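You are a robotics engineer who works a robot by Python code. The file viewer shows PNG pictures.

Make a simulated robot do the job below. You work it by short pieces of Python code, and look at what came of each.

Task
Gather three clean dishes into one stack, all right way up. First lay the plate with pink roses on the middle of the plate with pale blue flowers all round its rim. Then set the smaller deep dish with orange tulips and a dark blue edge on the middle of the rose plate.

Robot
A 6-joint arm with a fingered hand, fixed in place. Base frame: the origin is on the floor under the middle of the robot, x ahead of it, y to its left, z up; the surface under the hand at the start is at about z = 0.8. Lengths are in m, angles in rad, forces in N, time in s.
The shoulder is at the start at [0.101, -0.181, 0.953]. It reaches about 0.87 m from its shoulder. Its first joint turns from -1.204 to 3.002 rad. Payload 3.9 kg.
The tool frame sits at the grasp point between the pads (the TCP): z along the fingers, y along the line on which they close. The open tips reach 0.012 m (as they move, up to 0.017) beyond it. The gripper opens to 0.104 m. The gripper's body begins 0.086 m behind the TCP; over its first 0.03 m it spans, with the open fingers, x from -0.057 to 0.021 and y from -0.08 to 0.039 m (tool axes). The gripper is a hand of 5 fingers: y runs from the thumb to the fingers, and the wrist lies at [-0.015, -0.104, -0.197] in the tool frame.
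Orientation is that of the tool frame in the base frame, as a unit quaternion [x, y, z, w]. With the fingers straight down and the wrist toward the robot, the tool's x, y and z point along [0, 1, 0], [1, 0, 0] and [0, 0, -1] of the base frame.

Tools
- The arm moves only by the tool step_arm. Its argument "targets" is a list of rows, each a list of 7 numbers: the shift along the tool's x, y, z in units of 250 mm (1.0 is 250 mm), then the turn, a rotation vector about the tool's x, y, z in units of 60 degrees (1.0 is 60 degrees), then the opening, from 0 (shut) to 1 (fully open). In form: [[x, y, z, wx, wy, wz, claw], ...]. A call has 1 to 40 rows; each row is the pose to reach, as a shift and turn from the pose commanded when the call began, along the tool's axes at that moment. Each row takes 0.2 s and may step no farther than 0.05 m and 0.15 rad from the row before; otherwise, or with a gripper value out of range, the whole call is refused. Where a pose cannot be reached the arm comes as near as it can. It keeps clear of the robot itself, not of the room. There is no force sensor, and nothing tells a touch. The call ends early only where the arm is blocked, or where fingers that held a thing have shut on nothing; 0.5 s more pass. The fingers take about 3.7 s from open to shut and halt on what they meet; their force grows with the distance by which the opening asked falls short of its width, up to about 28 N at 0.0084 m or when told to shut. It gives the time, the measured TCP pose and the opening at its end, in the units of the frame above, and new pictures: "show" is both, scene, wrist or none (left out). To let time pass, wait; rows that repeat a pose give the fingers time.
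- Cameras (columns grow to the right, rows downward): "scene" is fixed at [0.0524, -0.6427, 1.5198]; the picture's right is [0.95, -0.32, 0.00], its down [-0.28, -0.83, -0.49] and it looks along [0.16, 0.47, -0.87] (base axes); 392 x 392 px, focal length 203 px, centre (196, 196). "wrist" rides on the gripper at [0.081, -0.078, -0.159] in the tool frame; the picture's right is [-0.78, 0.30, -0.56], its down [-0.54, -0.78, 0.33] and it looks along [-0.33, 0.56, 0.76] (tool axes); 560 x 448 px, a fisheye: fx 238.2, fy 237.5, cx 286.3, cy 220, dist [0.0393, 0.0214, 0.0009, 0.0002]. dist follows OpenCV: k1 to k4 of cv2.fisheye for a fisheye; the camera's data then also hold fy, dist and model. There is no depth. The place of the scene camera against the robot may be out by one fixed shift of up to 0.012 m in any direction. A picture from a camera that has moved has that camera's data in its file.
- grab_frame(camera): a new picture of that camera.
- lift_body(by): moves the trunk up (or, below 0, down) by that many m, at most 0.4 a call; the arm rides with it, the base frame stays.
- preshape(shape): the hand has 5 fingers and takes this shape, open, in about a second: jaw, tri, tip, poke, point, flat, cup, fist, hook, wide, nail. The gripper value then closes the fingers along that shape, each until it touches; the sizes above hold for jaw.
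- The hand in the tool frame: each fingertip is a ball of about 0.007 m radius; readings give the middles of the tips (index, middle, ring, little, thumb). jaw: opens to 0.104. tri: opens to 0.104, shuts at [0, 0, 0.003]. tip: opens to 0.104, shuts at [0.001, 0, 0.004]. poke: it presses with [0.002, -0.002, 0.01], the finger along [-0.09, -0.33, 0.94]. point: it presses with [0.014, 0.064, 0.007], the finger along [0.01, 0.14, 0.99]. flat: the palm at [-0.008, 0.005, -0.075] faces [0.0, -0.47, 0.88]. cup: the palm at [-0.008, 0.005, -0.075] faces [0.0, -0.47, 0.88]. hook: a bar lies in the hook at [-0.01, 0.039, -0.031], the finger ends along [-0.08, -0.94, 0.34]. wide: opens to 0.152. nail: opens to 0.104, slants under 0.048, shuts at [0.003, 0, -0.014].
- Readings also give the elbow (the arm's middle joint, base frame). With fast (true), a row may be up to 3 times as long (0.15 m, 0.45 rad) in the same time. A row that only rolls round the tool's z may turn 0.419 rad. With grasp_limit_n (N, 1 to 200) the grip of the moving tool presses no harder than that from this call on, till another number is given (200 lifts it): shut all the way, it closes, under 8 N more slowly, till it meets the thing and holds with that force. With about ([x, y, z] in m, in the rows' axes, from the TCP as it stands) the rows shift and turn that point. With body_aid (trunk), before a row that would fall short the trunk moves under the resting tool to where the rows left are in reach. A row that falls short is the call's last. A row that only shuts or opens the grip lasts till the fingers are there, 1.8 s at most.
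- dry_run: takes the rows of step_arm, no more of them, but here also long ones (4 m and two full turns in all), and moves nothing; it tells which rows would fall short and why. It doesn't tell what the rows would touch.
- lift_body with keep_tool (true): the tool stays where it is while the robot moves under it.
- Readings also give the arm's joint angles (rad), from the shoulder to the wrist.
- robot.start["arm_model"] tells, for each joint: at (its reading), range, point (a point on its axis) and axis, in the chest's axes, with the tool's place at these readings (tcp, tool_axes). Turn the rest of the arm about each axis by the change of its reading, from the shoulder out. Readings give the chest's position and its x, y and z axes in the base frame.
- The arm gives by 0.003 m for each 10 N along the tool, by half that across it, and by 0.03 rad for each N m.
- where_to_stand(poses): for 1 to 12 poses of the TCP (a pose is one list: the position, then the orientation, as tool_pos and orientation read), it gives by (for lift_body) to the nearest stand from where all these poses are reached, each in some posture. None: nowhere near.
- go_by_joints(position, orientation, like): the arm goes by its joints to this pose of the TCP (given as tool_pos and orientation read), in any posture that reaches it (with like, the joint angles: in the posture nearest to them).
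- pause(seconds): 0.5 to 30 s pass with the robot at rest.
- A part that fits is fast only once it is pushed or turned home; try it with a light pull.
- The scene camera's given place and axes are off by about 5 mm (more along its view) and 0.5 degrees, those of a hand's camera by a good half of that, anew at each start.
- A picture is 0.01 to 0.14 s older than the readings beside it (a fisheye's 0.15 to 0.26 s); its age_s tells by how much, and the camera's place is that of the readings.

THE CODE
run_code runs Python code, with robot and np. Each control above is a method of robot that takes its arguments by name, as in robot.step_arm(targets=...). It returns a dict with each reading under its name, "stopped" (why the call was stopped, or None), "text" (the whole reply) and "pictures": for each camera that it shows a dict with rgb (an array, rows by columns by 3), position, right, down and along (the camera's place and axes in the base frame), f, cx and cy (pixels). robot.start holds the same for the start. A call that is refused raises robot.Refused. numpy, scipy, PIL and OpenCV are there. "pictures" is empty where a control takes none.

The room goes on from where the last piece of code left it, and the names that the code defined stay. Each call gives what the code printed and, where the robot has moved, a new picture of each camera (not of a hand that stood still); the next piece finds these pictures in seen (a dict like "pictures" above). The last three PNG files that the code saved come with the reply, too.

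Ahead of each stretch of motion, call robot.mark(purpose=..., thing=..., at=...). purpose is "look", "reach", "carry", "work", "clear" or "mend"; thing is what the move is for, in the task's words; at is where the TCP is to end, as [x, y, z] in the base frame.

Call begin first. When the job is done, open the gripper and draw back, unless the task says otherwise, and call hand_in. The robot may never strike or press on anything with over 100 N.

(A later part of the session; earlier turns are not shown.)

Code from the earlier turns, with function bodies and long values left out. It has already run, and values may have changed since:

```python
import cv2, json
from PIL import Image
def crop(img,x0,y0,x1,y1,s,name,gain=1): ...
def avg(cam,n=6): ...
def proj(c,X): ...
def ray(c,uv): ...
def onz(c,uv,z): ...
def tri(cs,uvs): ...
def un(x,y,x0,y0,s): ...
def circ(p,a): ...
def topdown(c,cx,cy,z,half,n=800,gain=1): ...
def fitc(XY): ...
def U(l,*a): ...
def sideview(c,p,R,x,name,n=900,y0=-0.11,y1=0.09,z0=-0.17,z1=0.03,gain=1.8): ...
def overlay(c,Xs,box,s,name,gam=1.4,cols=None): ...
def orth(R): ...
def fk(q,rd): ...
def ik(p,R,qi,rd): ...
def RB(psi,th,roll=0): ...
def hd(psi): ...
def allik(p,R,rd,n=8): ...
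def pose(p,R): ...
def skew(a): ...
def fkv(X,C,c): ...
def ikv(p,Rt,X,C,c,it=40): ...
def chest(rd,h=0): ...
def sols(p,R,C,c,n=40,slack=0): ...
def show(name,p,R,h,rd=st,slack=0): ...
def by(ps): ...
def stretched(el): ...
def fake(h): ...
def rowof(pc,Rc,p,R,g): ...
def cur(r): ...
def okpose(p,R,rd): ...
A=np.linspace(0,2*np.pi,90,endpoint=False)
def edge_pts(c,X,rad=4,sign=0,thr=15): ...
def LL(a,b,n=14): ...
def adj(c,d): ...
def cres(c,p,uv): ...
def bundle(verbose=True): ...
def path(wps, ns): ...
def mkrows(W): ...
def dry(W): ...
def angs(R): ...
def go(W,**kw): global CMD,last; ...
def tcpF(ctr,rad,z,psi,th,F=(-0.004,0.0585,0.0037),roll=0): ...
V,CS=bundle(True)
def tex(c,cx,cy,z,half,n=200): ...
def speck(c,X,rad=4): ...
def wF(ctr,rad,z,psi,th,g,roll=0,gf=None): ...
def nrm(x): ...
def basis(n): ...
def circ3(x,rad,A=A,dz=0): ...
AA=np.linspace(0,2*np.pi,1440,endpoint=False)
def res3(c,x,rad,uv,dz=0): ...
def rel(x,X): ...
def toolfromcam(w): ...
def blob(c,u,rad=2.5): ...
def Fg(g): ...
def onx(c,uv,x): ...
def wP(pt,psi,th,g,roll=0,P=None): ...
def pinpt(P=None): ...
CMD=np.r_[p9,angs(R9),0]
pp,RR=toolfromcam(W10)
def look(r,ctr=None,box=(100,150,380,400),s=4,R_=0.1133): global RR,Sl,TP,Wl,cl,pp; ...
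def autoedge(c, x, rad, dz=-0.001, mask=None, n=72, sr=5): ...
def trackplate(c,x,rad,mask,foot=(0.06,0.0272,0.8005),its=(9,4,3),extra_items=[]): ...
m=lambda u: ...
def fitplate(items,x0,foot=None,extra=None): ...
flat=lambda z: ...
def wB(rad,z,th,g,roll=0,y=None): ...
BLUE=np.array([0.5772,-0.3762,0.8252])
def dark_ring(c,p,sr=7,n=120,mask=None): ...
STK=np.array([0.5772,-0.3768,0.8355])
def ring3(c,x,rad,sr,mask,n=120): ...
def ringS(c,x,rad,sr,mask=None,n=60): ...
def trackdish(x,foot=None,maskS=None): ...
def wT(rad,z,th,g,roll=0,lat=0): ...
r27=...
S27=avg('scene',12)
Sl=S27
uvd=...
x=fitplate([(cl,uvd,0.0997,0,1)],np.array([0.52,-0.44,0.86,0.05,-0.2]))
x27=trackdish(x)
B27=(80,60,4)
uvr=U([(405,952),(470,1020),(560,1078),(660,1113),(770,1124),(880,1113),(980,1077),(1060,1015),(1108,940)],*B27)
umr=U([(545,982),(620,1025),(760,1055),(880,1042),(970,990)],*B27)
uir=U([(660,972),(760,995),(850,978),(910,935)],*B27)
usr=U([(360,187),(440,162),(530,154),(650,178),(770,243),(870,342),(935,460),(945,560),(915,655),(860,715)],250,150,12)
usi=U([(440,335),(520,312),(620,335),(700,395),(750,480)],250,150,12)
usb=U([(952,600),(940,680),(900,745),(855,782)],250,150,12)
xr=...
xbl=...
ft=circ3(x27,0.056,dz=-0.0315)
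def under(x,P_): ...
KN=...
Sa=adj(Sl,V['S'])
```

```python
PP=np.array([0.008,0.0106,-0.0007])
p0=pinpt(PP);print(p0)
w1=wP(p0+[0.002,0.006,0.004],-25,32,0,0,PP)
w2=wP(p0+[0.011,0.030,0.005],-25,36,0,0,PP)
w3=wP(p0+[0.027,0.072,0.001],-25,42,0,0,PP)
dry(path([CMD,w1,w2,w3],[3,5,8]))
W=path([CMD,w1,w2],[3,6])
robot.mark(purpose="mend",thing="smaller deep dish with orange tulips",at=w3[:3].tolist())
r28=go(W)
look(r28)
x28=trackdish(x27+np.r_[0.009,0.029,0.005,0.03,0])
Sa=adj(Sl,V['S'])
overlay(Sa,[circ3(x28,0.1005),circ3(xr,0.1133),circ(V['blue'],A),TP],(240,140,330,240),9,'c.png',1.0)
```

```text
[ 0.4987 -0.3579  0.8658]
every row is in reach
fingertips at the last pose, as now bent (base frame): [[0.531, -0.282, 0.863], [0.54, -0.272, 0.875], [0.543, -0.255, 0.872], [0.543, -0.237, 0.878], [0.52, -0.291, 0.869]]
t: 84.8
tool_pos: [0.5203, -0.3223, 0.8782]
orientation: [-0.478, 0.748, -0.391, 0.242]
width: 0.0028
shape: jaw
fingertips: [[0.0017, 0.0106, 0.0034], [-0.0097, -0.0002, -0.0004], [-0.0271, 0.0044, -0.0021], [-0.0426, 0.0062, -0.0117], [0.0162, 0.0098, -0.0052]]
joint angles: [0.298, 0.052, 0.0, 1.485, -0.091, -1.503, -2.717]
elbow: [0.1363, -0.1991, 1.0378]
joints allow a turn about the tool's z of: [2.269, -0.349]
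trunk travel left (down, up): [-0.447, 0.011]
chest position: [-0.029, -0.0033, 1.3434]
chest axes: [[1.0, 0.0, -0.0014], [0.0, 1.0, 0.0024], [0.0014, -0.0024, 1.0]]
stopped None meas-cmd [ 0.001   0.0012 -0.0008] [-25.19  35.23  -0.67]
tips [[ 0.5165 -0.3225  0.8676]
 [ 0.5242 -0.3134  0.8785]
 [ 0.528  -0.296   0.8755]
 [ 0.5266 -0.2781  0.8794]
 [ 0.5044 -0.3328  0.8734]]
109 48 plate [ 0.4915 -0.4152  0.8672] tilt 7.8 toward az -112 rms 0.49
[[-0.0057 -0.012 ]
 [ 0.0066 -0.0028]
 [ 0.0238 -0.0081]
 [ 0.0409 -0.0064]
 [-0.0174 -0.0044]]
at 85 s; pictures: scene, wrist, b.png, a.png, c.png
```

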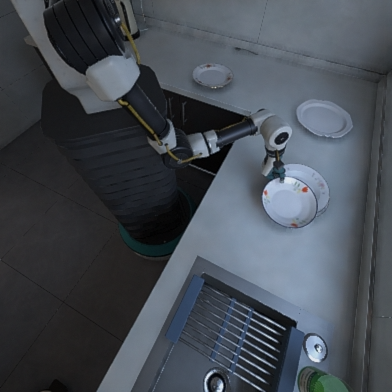

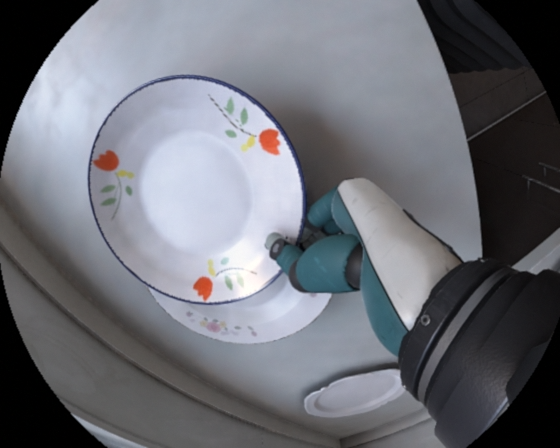

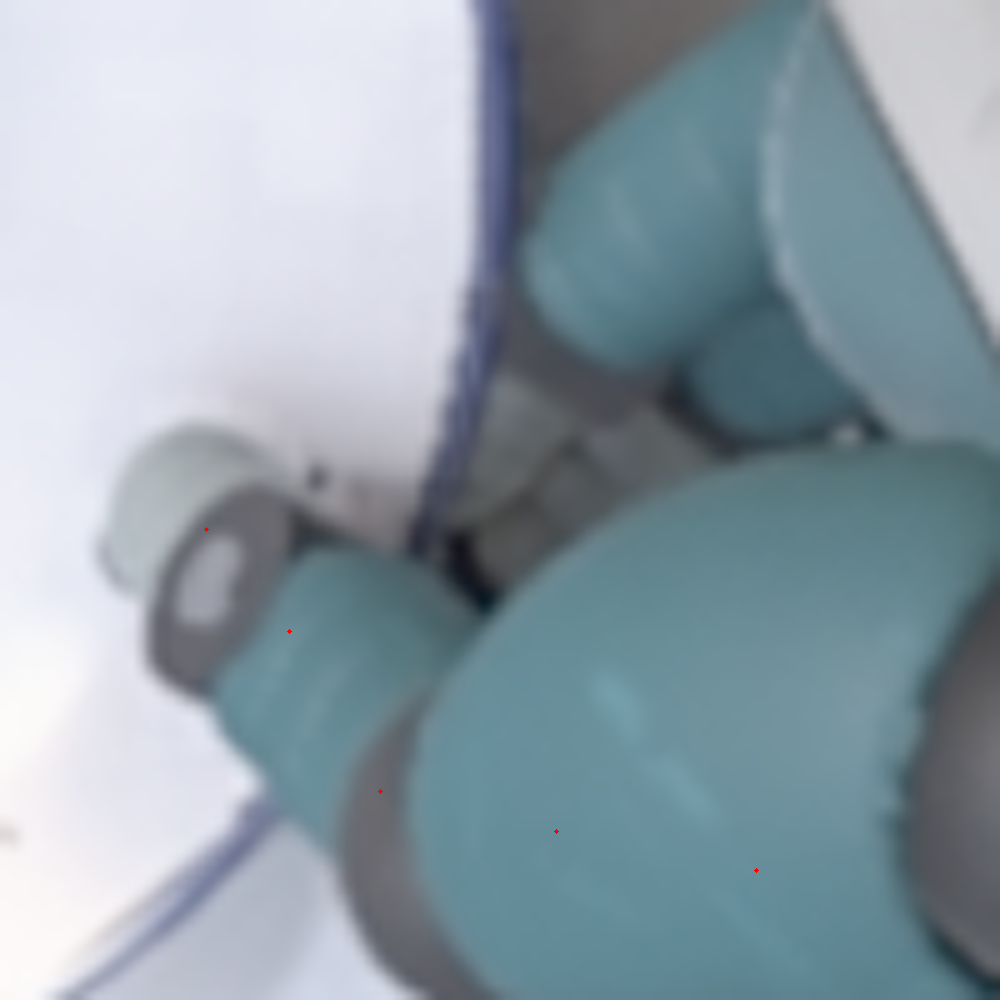

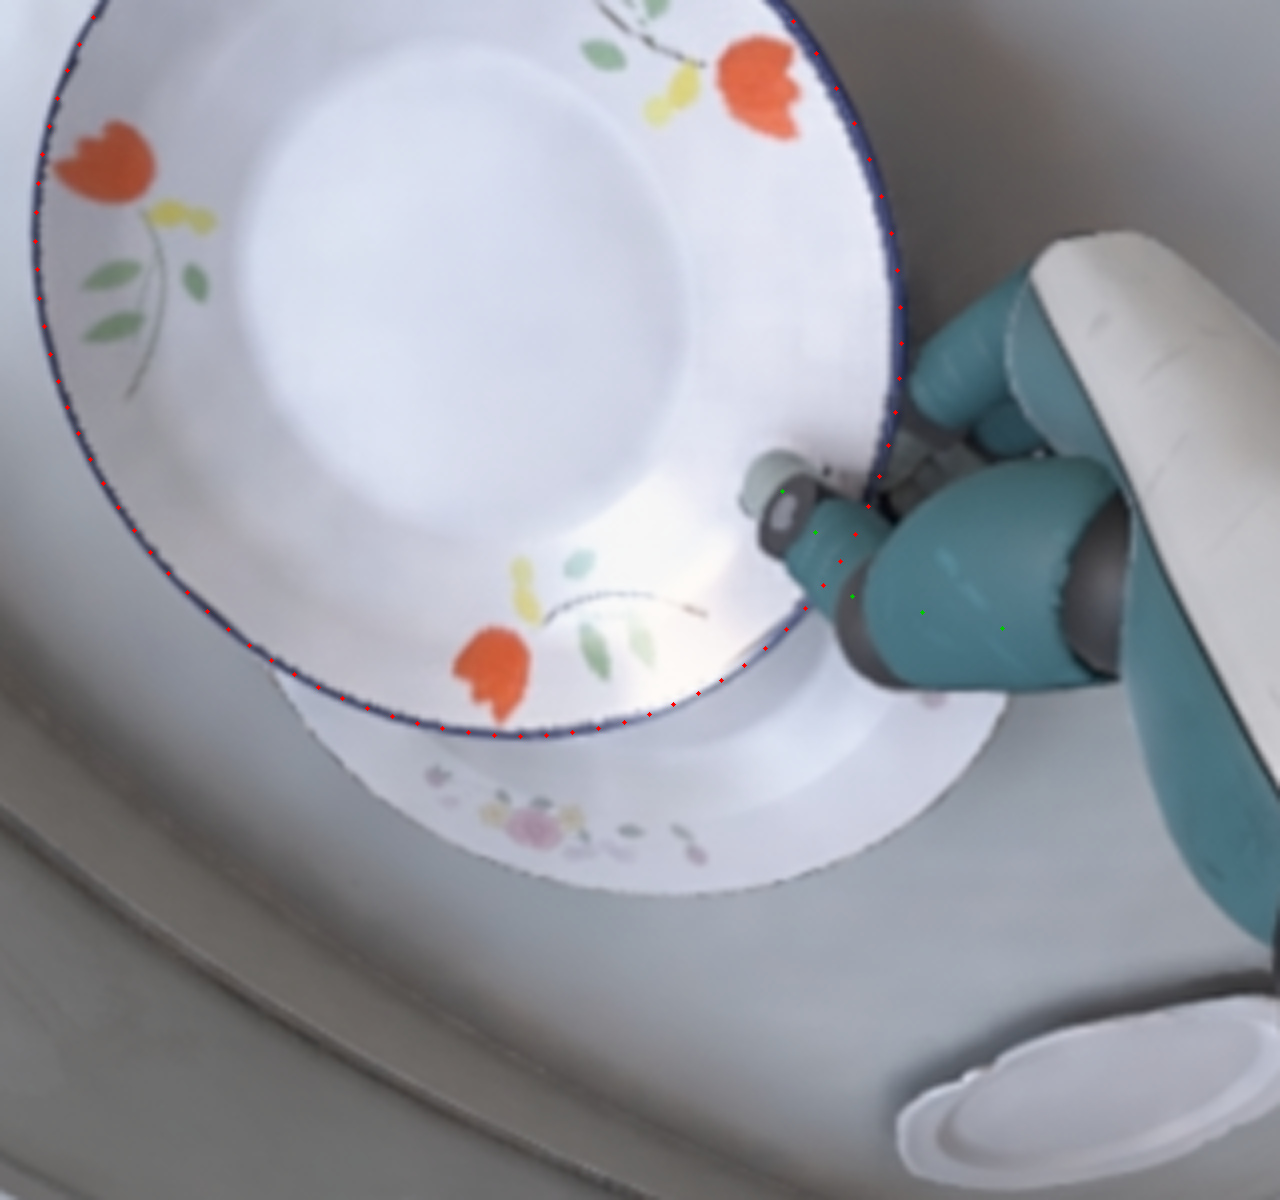

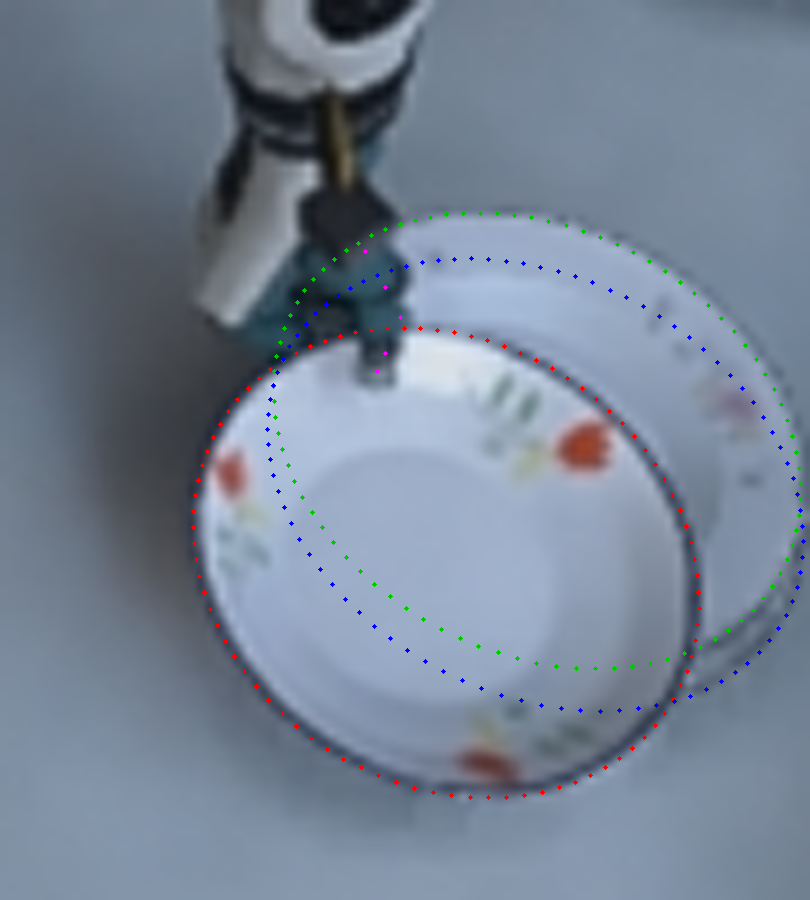

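```python
print([ (j['range']) for j in robot.start['arm_model']['joints']] if 'joints' in robot.start['arm_model'] else robot.start['arm_model'])
p1=pinpt(PP);print(p1)
w3=wP(p1+[0.018,0.032,-0.002],-25,41,0,0,PP)
w4=wP(p1+[0.038,0.056,-0.007],-25,44,0,0,PP)
dry(path([CMD,w3,w4],[6,6]))
def IX(g): return (0.006,0.0075+0.051*g,0.0035)
RC=xr[:3].copy()
for psi,th in [(-20,40),(-25,45),(-35,45),(-25,50),(-45,45)]:
    w=wP(np.r_[RC[:2],0.842]+0.128*hd(70),psi,th,0.35,0,IX(0.35))
    w_=wP(np.r_[RC[:2],0.836]+0.104*hd(70),psi,th,0.35,0,IX(0.35))
    print(psi,th);dry([w4,w,w_])
for psi,th in [(-10,30),(-20,30),(-25,35),(-25,42)]:
    w=wP([0.41,-0.36,0.875],psi,th,0.45,0,Fg(0.45))
    w_=wP([0.47,-0.365,0.85],psi,th,0.45,0,Fg(0.45))
    print('dish',psi,th);dry([w4,w,w_])
```

```text
{'at': [1.54636, 2.07555, 0.0, 2.28394, 2.28429, -1.69279, 0.61226], 'range': [[-1.15192, 2.96706], [-0.40143, 2.56563], [0.0, 0.0], [0.03491, 2.51327], [-2.86234, 2.86234], [-2.00713, 2.00713], [-3.00197, 3.00197]], 'point': [[0.0384, -0.1082, 0.0011], [0.0384, -0.1779, 0.0013], [-0.0097, -0.2647, 0.0027], [-0.1213, -0.4672, 0.0359], [-0.0993, -0.4312, 0.1282], [-0.0114, -0.3631, 0.3123], [0.035, -0.3634, 0.2828]], 'axis': [[-0.0013, -1.0, 0.0034], [-0.0233, -0.0033, -0.9997], [0.0, 0.0, 0.0], [-0.8745, 0.4847, 0.0188], [0.3346, 0.5747, 0.7468], [0.3067, -0.8158, 0.4904], [0.8437, -0.0055, -0.5368]], 'slides': [False, False, False, False, False, False, False], 'tcp': [0.1556, -0.3495, 0.1642], 'tool_axes': [[0.0022, 1.0, -0.0068], [0.9365, 0.0003, 0.3507], [0.3507, -0.0071, -0.9365]]}
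[ 0.5097 -0.3279  0.8708]
every row is in reach
fingertips at the last pose, as now bent (base frame): [[0.553, -0.268, 0.86], [0.562, -0.259, 0.872], [0.565, -0.241, 0.869], [0.565, -0.224, 0.875], [0.542, -0.278, 0.867]]
-20 40
every row is in reach
fingertips at the last pose, as now bent (base frame): [[0.628, -0.264, 0.847], [0.635, -0.254, 0.858], [0.637, -0.237, 0.855], [0.635, -0.219, 0.861], [0.617, -0.275, 0.853]]
-25 45
every row is in reach
fingertips at the last pose, as now bent (base frame): [[0.629, -0.265, 0.846], [0.638, -0.256, 0.857], [0.641, -0.239, 0.854], [0.641, -0.221, 0.861], [0.618, -0.276, 0.853]]
-35 45
would fall short: row 2, 3 (row 2: the arm is stretched; short by 0.006 m and 0.017 rad; the last pose is in reach with the trunk moved by -0.1 m; with body_aid the robot looks for a place from which the rows are in reach)
fingertips at the last pose, as now bent (base frame): [[0.628, -0.267, 0.846], [0.639, -0.26, 0.857], [0.645, -0.244, 0.854], [0.648, -0.226, 0.861], [0.616, -0.276, 0.853]]
-25 50
would fall short: row 2, 3 (row 2: the arm is stretched; short by 0.013 m and 0.017 rad; the last pose is in reach with the trunk moved by -0.15 m; with body_aid the robot looks for a place from which the rows are in reach)
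fingertips at the last pose, as now bent (base frame): [[0.63, -0.266, 0.845], [0.639, -0.257, 0.856], [0.642, -0.24, 0.853], [0.643, -0.222, 0.86], [0.619, -0.276, 0.852]]
-45 45
would fall short: row 2, 3 (row 2: the arm is stretched; short by 0.013 m and 0.052 rad; the last pose is in reach with the trunk moved by -0.15 m; with body_aid the robot looks for a place from which the rows are in reach)
fingertips at the last pose, as now bent (base frame): [[0.628, -0.269, 0.846], [0.639, -0.264, 0.857], [0.648, -0.249, 0.854], [0.654, -0.232, 0.861], [0.614, -0.275, 0.853]]
dish -10 30
every row is in reach
fingertips at the last pose, as now bent (base frame): [[0.479, -0.373, 0.867], [0.482, -0.361, 0.879], [0.482, -0.344, 0.875], [0.476, -0.326, 0.879], [0.47, -0.385, 0.872]]
dish -20 30
every row is in reach
fingertips at the last pose, as now bent (base frame): [[0.478, -0.374, 0.867], [0.483, -0.363, 0.879], [0.485, -0.346, 0.875], [0.482, -0.328, 0.879], [0.466, -0.385, 0.872]]
dish -25 35
every row is in reach
fingertips at the last pose, as now bent (base frame): [[0.478, -0.375, 0.866], [0.485, -0.365, 0.878], [0.489, -0.348, 0.874], [0.488, -0.33, 0.879], [0.466, -0.385, 0.872]]
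dish -25 42
every row is in reach
fingertips at the last pose, as now bent (base frame): [[0.48, -0.376, 0.864], [0.488, -0.367, 0.876], [0.492, -0.35, 0.873], [0.491, -0.332, 0.879], [0.468, -0.386, 0.871]]
at 85 s; pictures: scene, wrist
```

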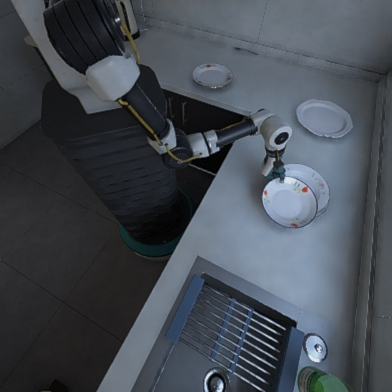

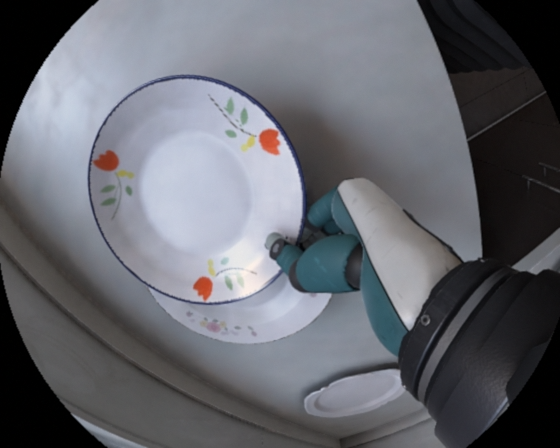

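```python
robot.mark(purpose="mend",thing="smaller deep dish with orange tulips",at=w4[:3].tolist())
r29=go(path([CMD,w3,w4],[6,6]))
look(r29)
x29=trackdish(x28+np.r_[0.038,0.056,-0.007,0.12,-0.04])
Sa=adj(Sl,V['S'])
overlay(cl,[circ3(x29,0.0997),circ3(xr,0.1133),TP],(70,60,400,380),4,'a.png',1.2)
overlay(Sa,[circ3(x29,0.1005),circ3(xr,0.1133),circ(V['blue'],A),TP],(250,140,340,240),9,'c.png',1.0)
```

```text
t: 88.0
tool_pos: [0.5591, -0.2679, 0.87]
orientation: [-0.495, 0.774, -0.331, 0.213]
width: 0.0025
shape: jaw
fingertips: [[0.0015, 0.0124, 0.004], [-0.0105, 0.0015, -0.0006], [-0.0271, 0.0044, -0.0021], [-0.0426, 0.0062, -0.0117], [0.0147, 0.01, -0.0054]]
joint angles: [0.499, -0.044, 0.0, 1.21, -0.112, -1.559, -2.698]
elbow: [0.1945, -0.1675, 1.0659]
joints allow a turn about the tool's z of: [2.269, -0.349]
trunk travel left (down, up): [-0.447, 0.011]
chest position: [-0.0286, -0.0036, 1.3422]
chest axes: [[1.0, 0.0001, -0.002], [-0.0001, 1.0, 0.0018], [0.002, -0.0018, 1.0]]
stopped None meas-cmd [ 0.0009  0.     -0.001 ] [-24.75  43.62   0.12]
tips [[ 0.5533 -0.2669  0.8583]
 [ 0.5622 -0.2577  0.8693]
 [ 0.5663 -0.2414  0.8683]
 [ 0.5654 -0.2239  0.8737]
 [ 0.5431 -0.2767  0.8665]]
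112 43 plate [ 0.5341 -0.3595  0.8626] tilt 10.9 toward az -46 rms 0.61
[[-0.0055 -0.0127]
 [ 0.0066 -0.0019]
 [ 0.0233 -0.0046]
 [ 0.0404 -0.0018]
 [-0.0161 -0.0047]]
at 88 s; pictures: scene, wrist, b.png, a.png, c.png
```

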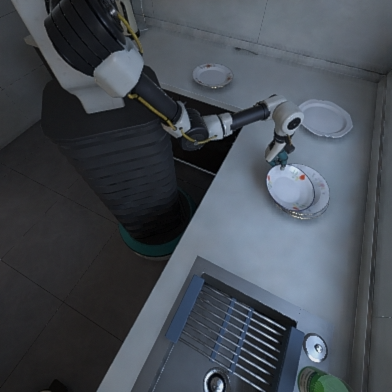

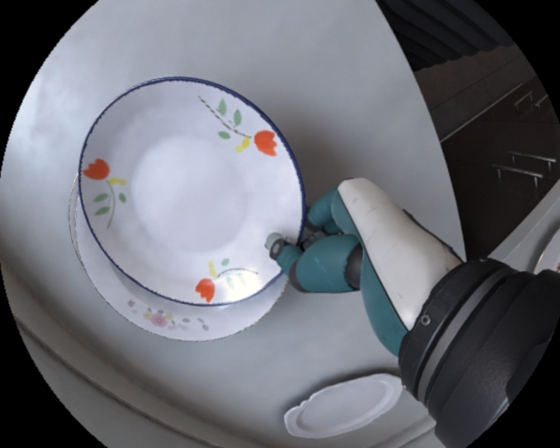

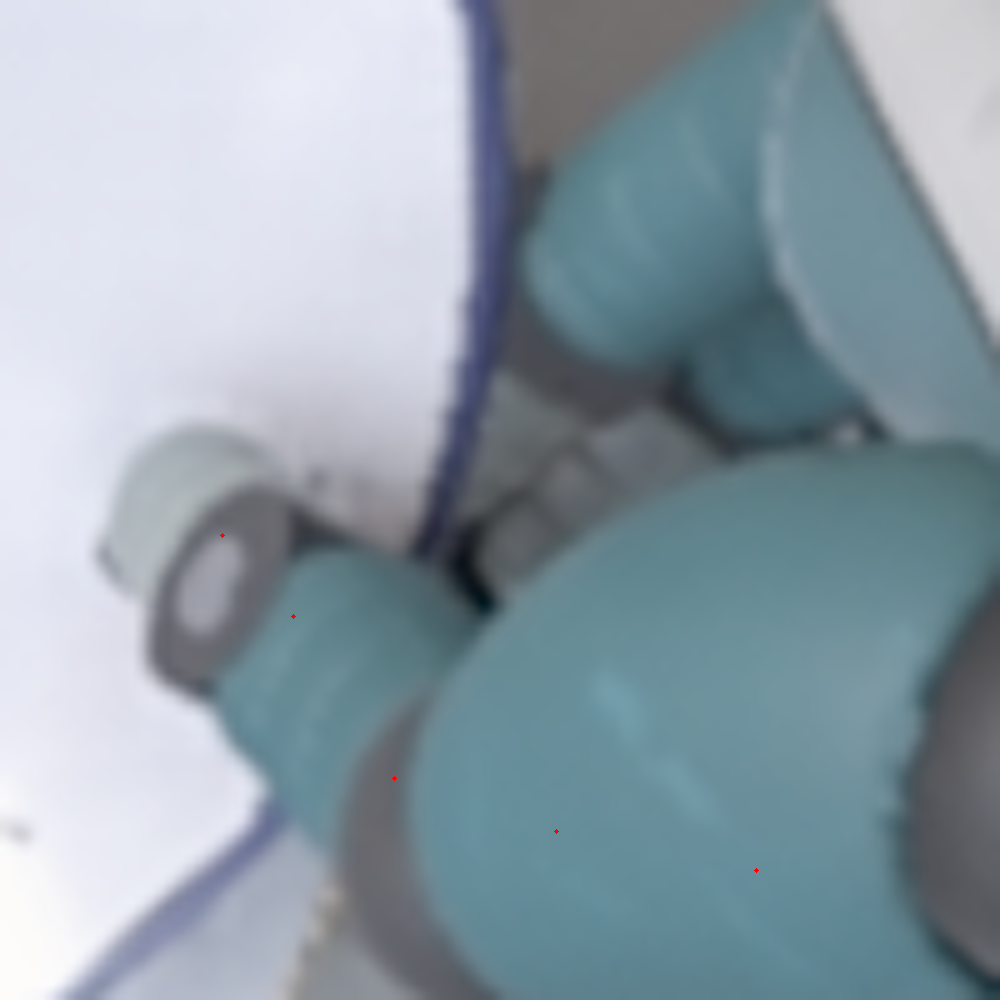

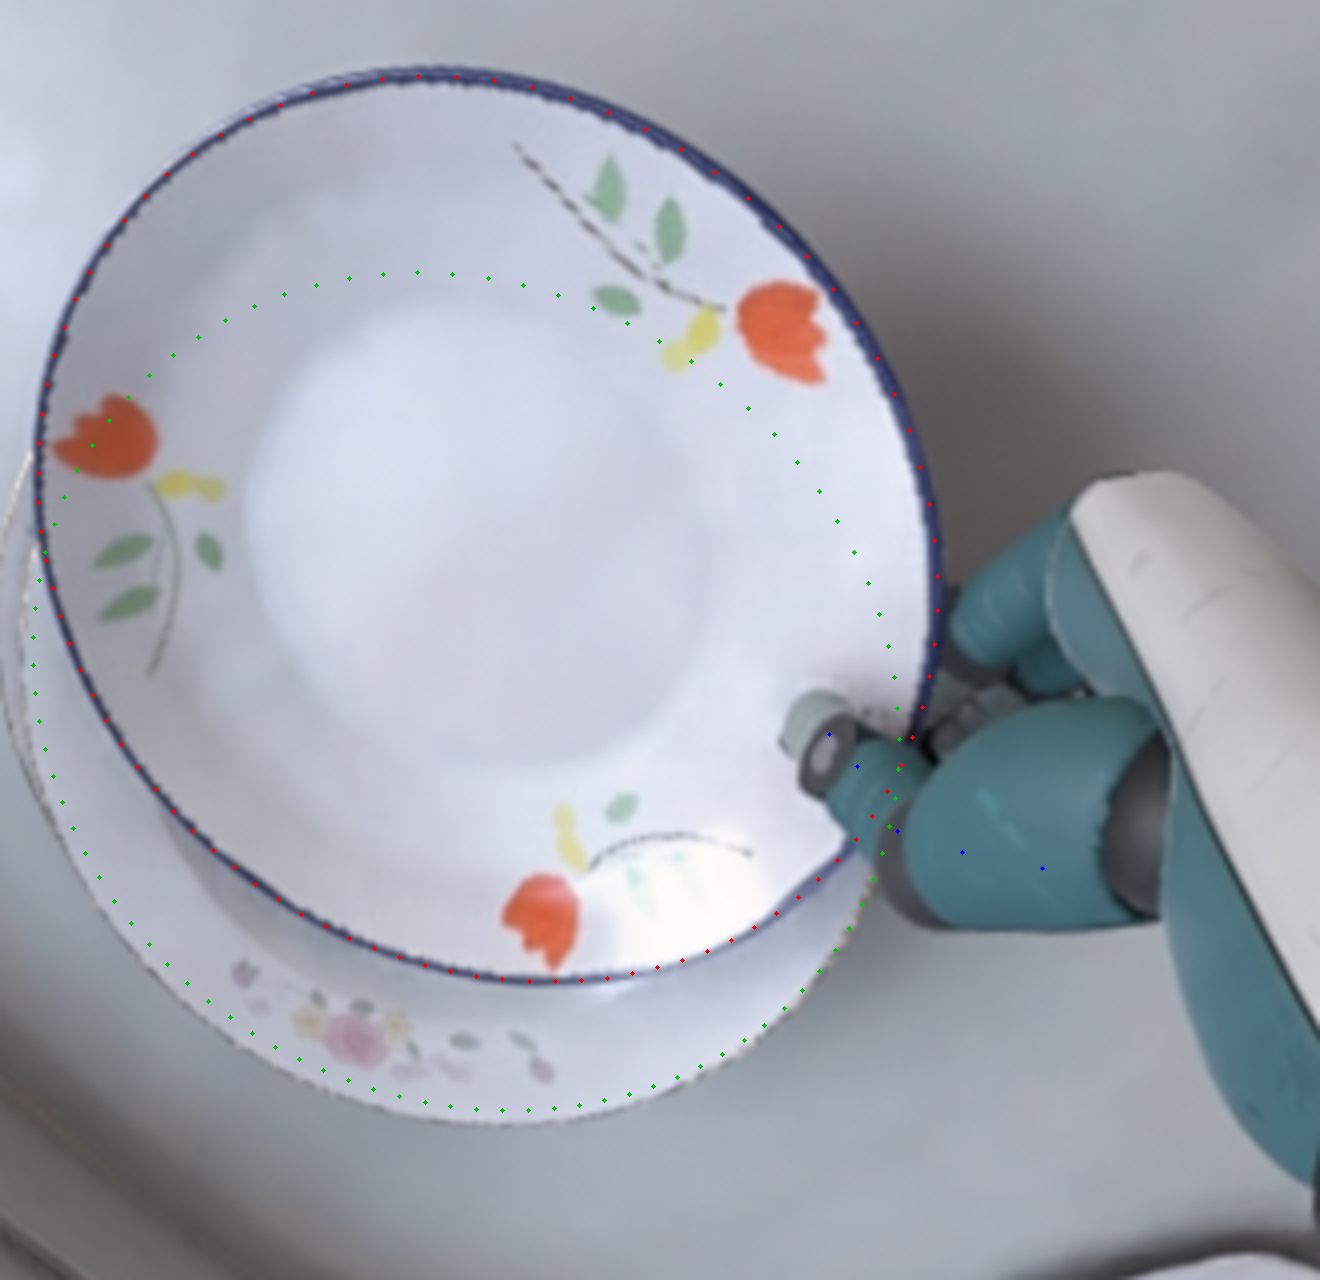

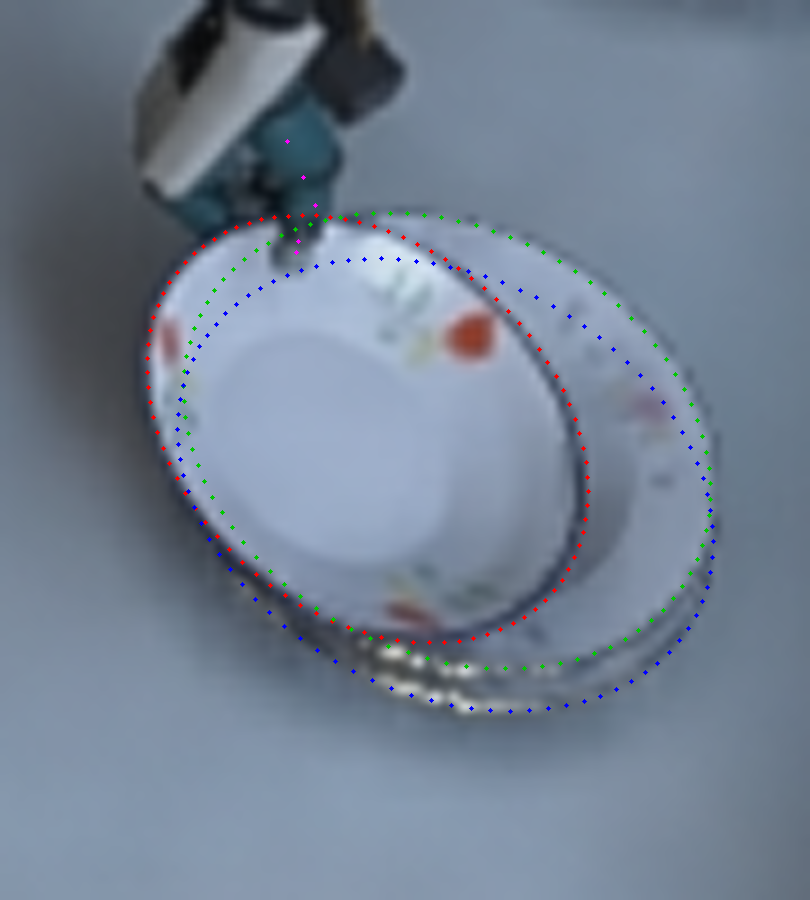

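```python
a1=CMD+[0,0.001,0,0,0,0,0.16]
a2=CMD+[0.006,0.022,-0.001,0,-0.5,0,0.26]
a3=wP([0.597,-0.227,0.848],-25,43,0.35,0,IX(0.35))
a4=wP(np.r_[RC[:2],0.8435]+0.134*hd(65),-25,42,0.35,0,IX(0.35))
W=path([CMD,a1,a2,a3,a4],[4,4,3,4]);print(W);dry(W)
robot.mark(purpose="mend",thing="plate with pink roses",at=a4[:3].tolist())
r30=go(W)
look(r30)
x30=trackdish(np.r_[0.535,-0.357,0.859,0.15,-0.06])
Sa=adj(Sl,V['S'])
overlay(cl,[circ3(x30,0.0997),circ3(xr,0.1133),TP],(70,10,400,330),4,'a.png',1.2)
overlay(Sa,[circ3(x30,0.1005),circ3(xr,0.1133),circ(V['blue'],A),TP],(250,130,340,230),9,'c.png',1.0)
```

```text
[[  0.5582  -0.2679   0.871  -25.      44.       0.       0.0192]
 [  0.5582  -0.2677   0.871  -25.      44.       0.       0.0646]
 [  0.5582  -0.2674   0.871  -25.      44.       0.       0.1177]
 [  0.5582  -0.2669   0.871  -25.      44.       0.       0.16  ]
 [  0.5586  -0.2644   0.8709 -25.      43.9488   0.       0.1878]
 [  0.5598  -0.259    0.8706 -25.      43.8219   0.       0.2117]
 [  0.5617  -0.2523   0.8703 -25.      43.659    0.       0.2347]
 [  0.5642  -0.2459   0.87   -25.      43.5      0.       0.26  ]
 [  0.5753  -0.2387   0.8697 -25.      43.3505   0.       0.2955]
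 [  0.5953  -0.2312   0.8694 -25.      43.1857   0.       0.3328]
 [  0.6129  -0.2278   0.8689 -25.      43.       0.       0.35  ]
 [  0.6265  -0.23     0.868  -25.      42.7323   0.       0.35  ]
 [  0.6398  -0.2347   0.8665 -25.      42.4009   0.       0.35  ]
 [  0.6499  -0.2395   0.8652 -25.      42.1191   0.       0.35  ]
 [  0.654   -0.2417   0.8647 -25.      42.       0.       0.35  ]]
every row is in reach
fingertips at the last pose, as now bent (base frame): [[0.649, -0.241, 0.853], [0.657, -0.232, 0.865], [0.661, -0.215, 0.862], [0.66, -0.197, 0.868], [0.638, -0.251, 0.861]]
t: 92.5
tool_pos: [0.6543, -0.2426, 0.8626]
orientation: [-0.491, 0.77, -0.344, 0.219]
width: 0.036
shape: jaw
fingertips: [[0.0065, 0.0253, 0.0047], [-0.0111, 0.0262, 0.0046], [-0.0267, 0.0263, 0.0004], [-0.0427, 0.0276, -0.0121], [0.0005, -0.0267, 0.0028]]
joint angles: [0.99, -0.077, 0.0, 0.283, -0.152, -1.105, -2.588]
elbow: [0.2994, -0.1562, 1.1864]
joints allow a turn about the tool's z of: [2.269, 0.0]
trunk travel left (down, up): [-0.447, 0.011]
chest position: [-0.0274, -0.0027, 1.3438]
chest axes: [[1.0, 0.0, -0.0025], [0.0, 1.0, 0.0018], [0.0025, -0.0018, 1.0]]
stopped None meas-cmd [ 0.0003 -0.0009 -0.0021] [-24.97  41.87  -0.03]
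tips [[ 0.6394 -0.2429  0.8406]
 [ 0.6462 -0.2266  0.84  ]
 [ 0.6499 -0.2111  0.8427]
 [ 0.6475 -0.1923  0.8501]
 [ 0.6721 -0.2514  0.8806]]
79 50 plate [ 0.5322 -0.3595  0.8577] tilt 8.8 toward az -21 rms 0.59
[[ 0.0614 -0.0067]
 [ 0.078  -0.0071]
 [ 0.0921 -0.0047]
 [ 0.1054  0.0012]
 [ 0.0765  0.038 ]]
at 93 s; pictures: scene, wrist, b.png, a.png, c.png
```

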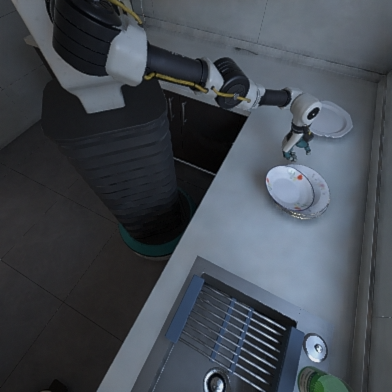

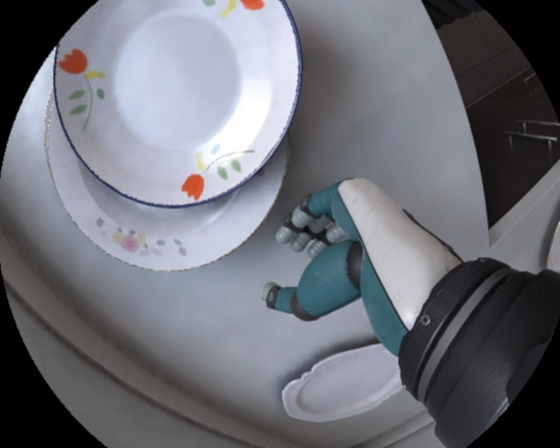

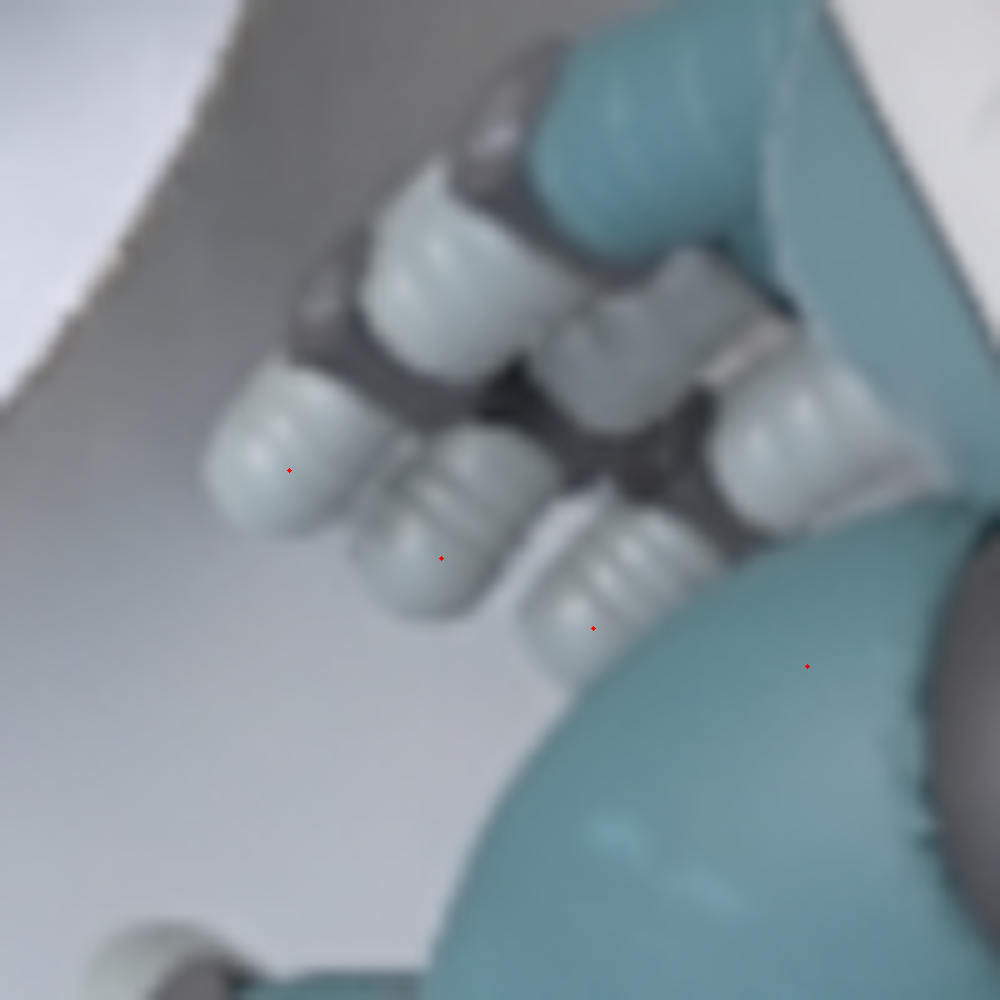

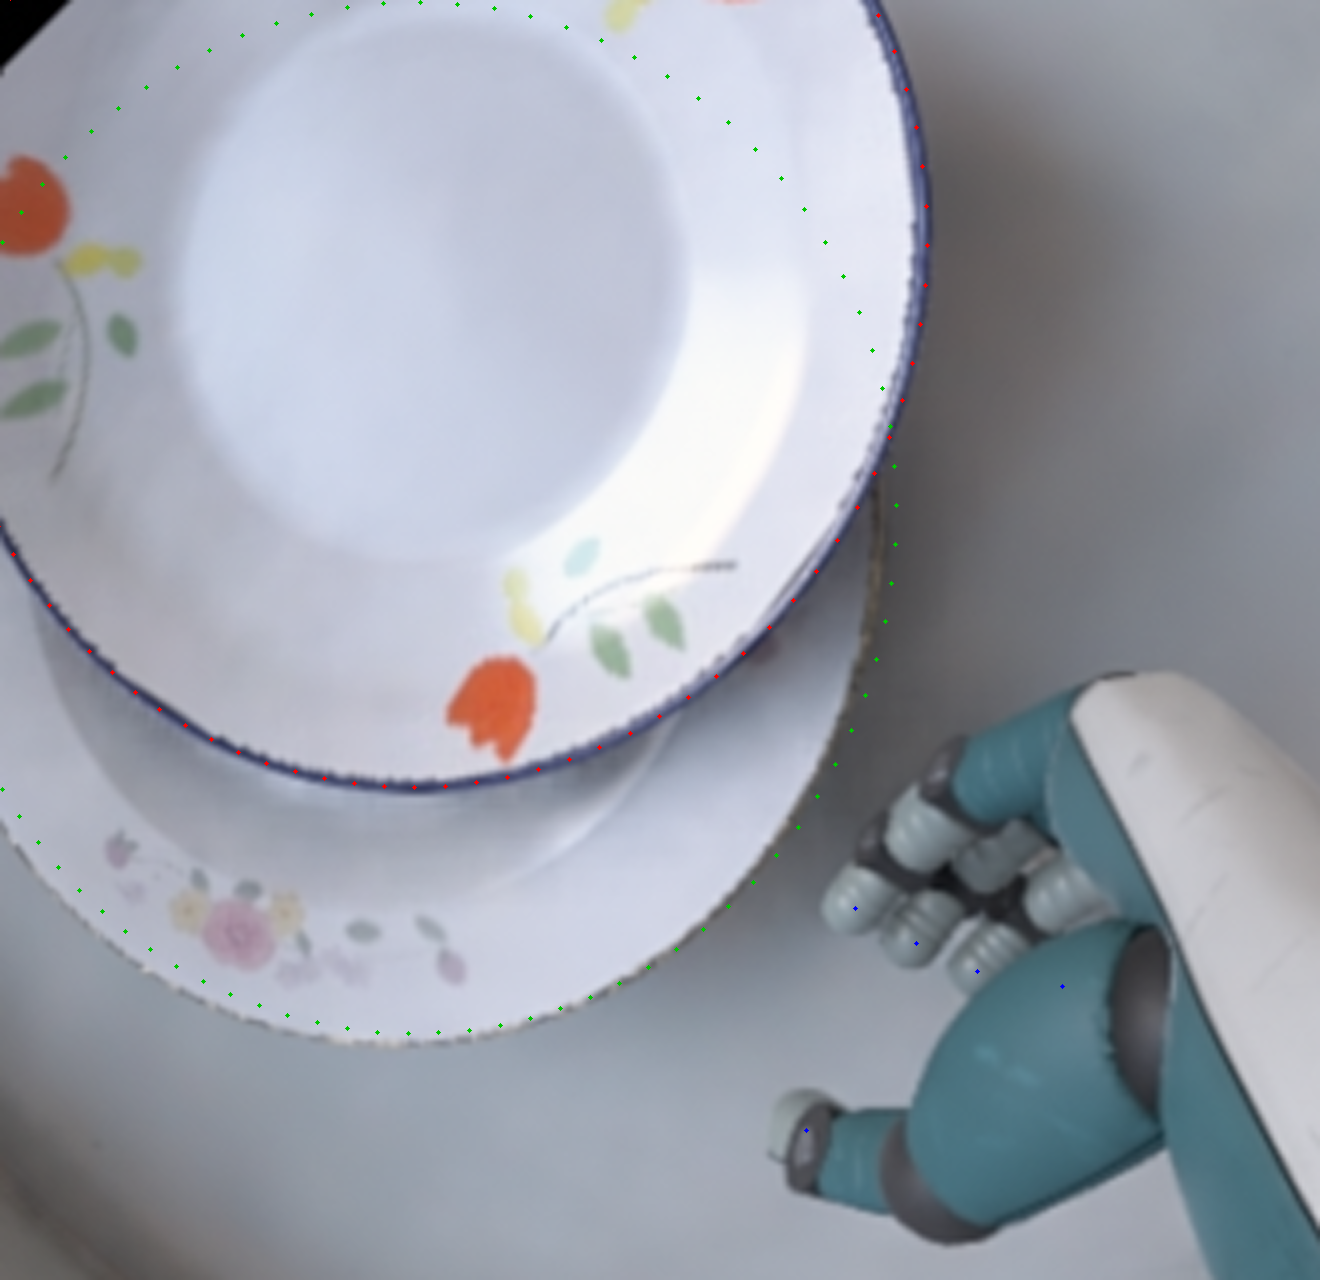

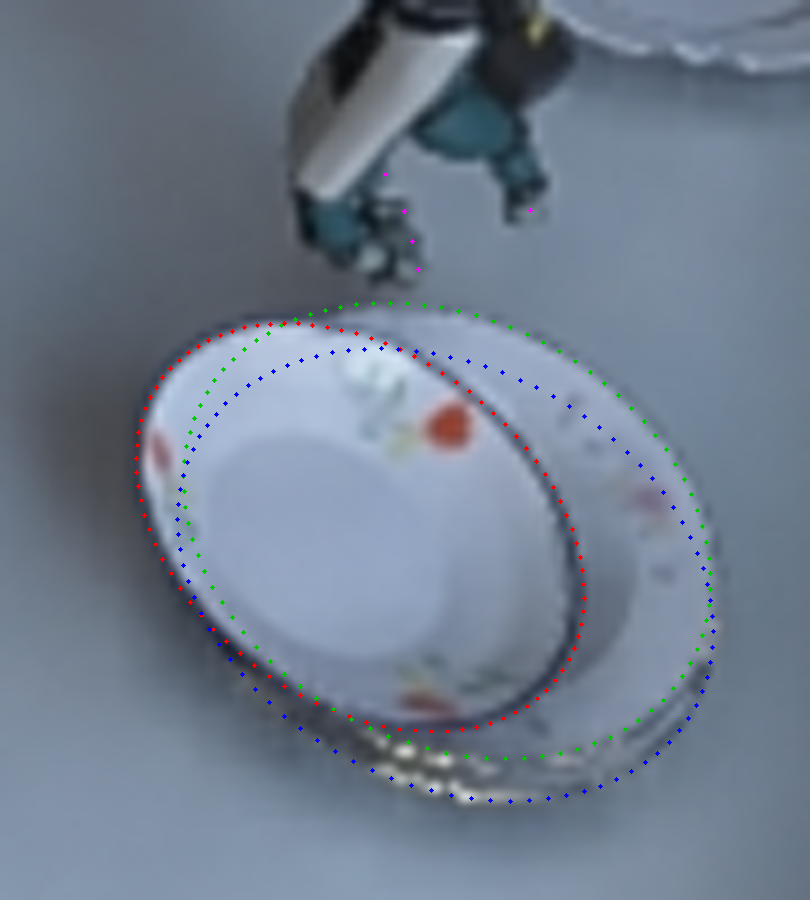

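```python
overlay(cl,[],(30,60,130,260),6,'a.png',1.0)
overlay(cl,[],(90,120,310,290),6,'b.png',1.0)
crop(Sl['rgb'],260,155,340,230,12,'c.png',1.2)
```

```text
at 93 s; pictures: a.png, b.png, c.png
```

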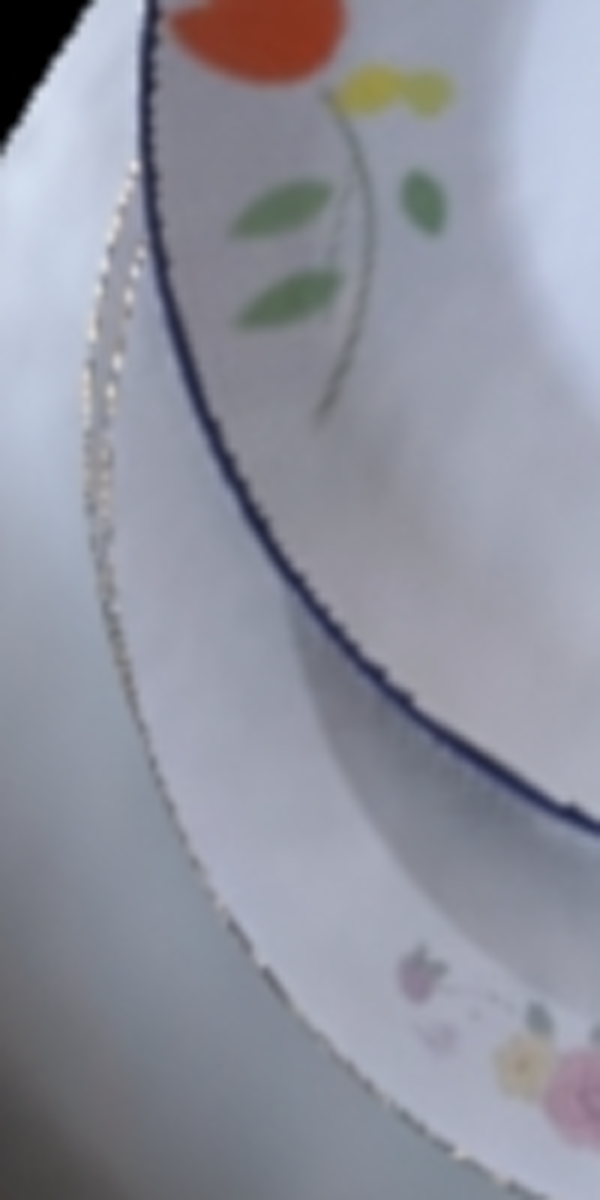

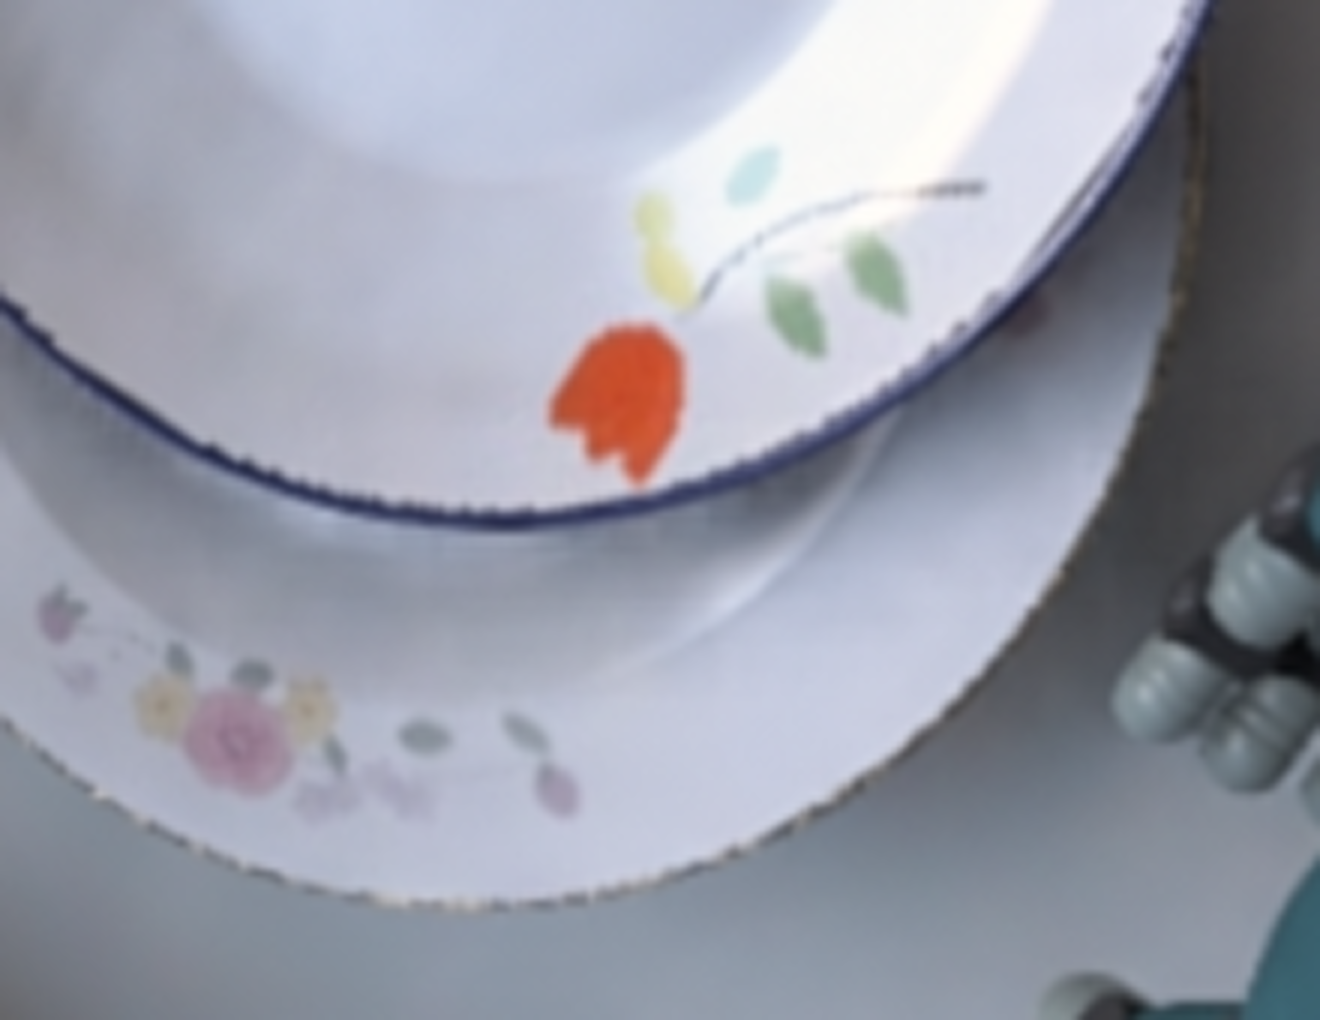

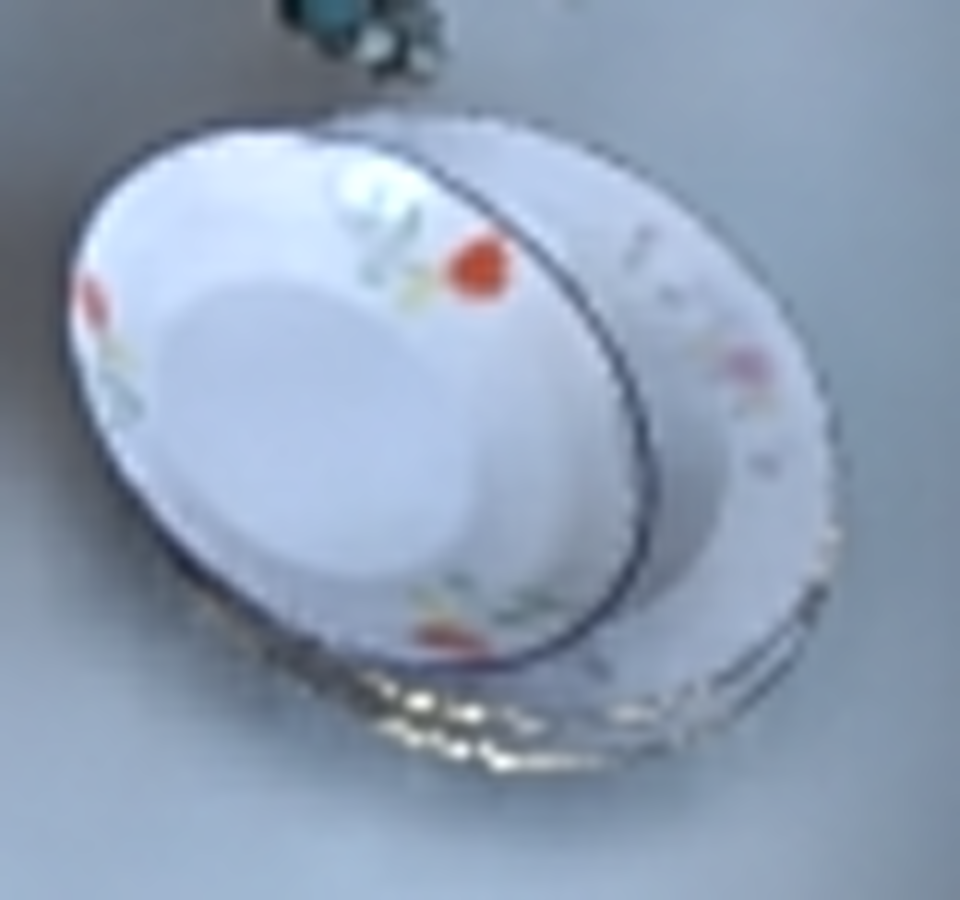

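```python
uw=np.r_[U([(140,255),(128,305),(118,360),(110,410),(107,515),(116,610),(140,720),(172,820),(220,912),(262,968),(330,1050),(392,1108),(460,1156)],30,60,6),
 U([(100,793),(200,850),(300,885),(450,907),(600,895),(740,852),(850,795),(960,703),(1058,578),(1115,480),(1160,370),(1180,295),(1195,190),(1195,110)],90,120,6)]
us=U([(375,683),(420,701),(465,712),(520,720),(640,715),(720,683),(780,632),(828,545),(838,470),(822,385),(775,290),(700,210),(620,158),(530,122),(430,108)],260,155,12)
xr2=fitplate([(cl,uw,0.1133,0,0.7),(Sa,us,0.1133,0,0.7)],xr)
fitplate([(cl,uw,0.1133,0,0.7)],xr);fitplate([(Sa,us,0.1133,0,0.7)],xr,extra=lambda x:[(x[2]-0.8365)/0.001])
bw=U([(135,168),(112,235),(96,320),(88,390),(87,450),(93,530)],30,60,6)
bs=U([(205,610),(270,660),(390,725),(440,745),(505,763),(590,763),(690,740),(750,700),(800,640)],260,155,12)
xb=fitplate([(cl,bw,0.1149,0,0.7),(Sa,bs,0.1149,0,0.7)],np.r_[0.5765,-0.3775,0.825,0,0],extra=lambda x:[(x[2]-0.8248)/0.0003,x[3]/0.001,x[4]/0.001])
d=xr2[:2]-xb[:2];print(d,np.hypot(*d),np.degrees(np.arctan2(d[1],d[0])));print(rel(xr2,TP)-[0.1133,0],TP, pp-CMD[:3])
```

```text
plate [ 0.5828 -0.3661  0.8387] tilt 4.1 toward az -131 rms 0.42
plate [ 0.584  -0.3656  0.8376] tilt 3.2 toward az -135 rms 0.34
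plate [ 0.5831 -0.3656  0.8365] tilt 4.8 toward az -123 rms 0.13
plate [ 0.5782 -0.3764  0.8249] tilt 0.0 toward az 86 rms 0.43
[0.0046 0.0103] 0.011282314669476002 65.9587386482732
[[ 0.025  -0.0064]
 [ 0.0425 -0.0082]
 [ 0.0583 -0.0064]
 [ 0.0752  0.0001]
 [ 0.0374  0.0324]] [[ 0.6412 -0.2407  0.8417]
 [ 0.6481 -0.2244  0.8412]
 [ 0.6518 -0.2089  0.8439]
 [ 0.6493 -0.1902  0.8513]
 [ 0.6739 -0.2494  0.8817]] [ 0.0021  0.0012 -0.001 ]
at 93 s; pictures: none, as the robot has not moved
```

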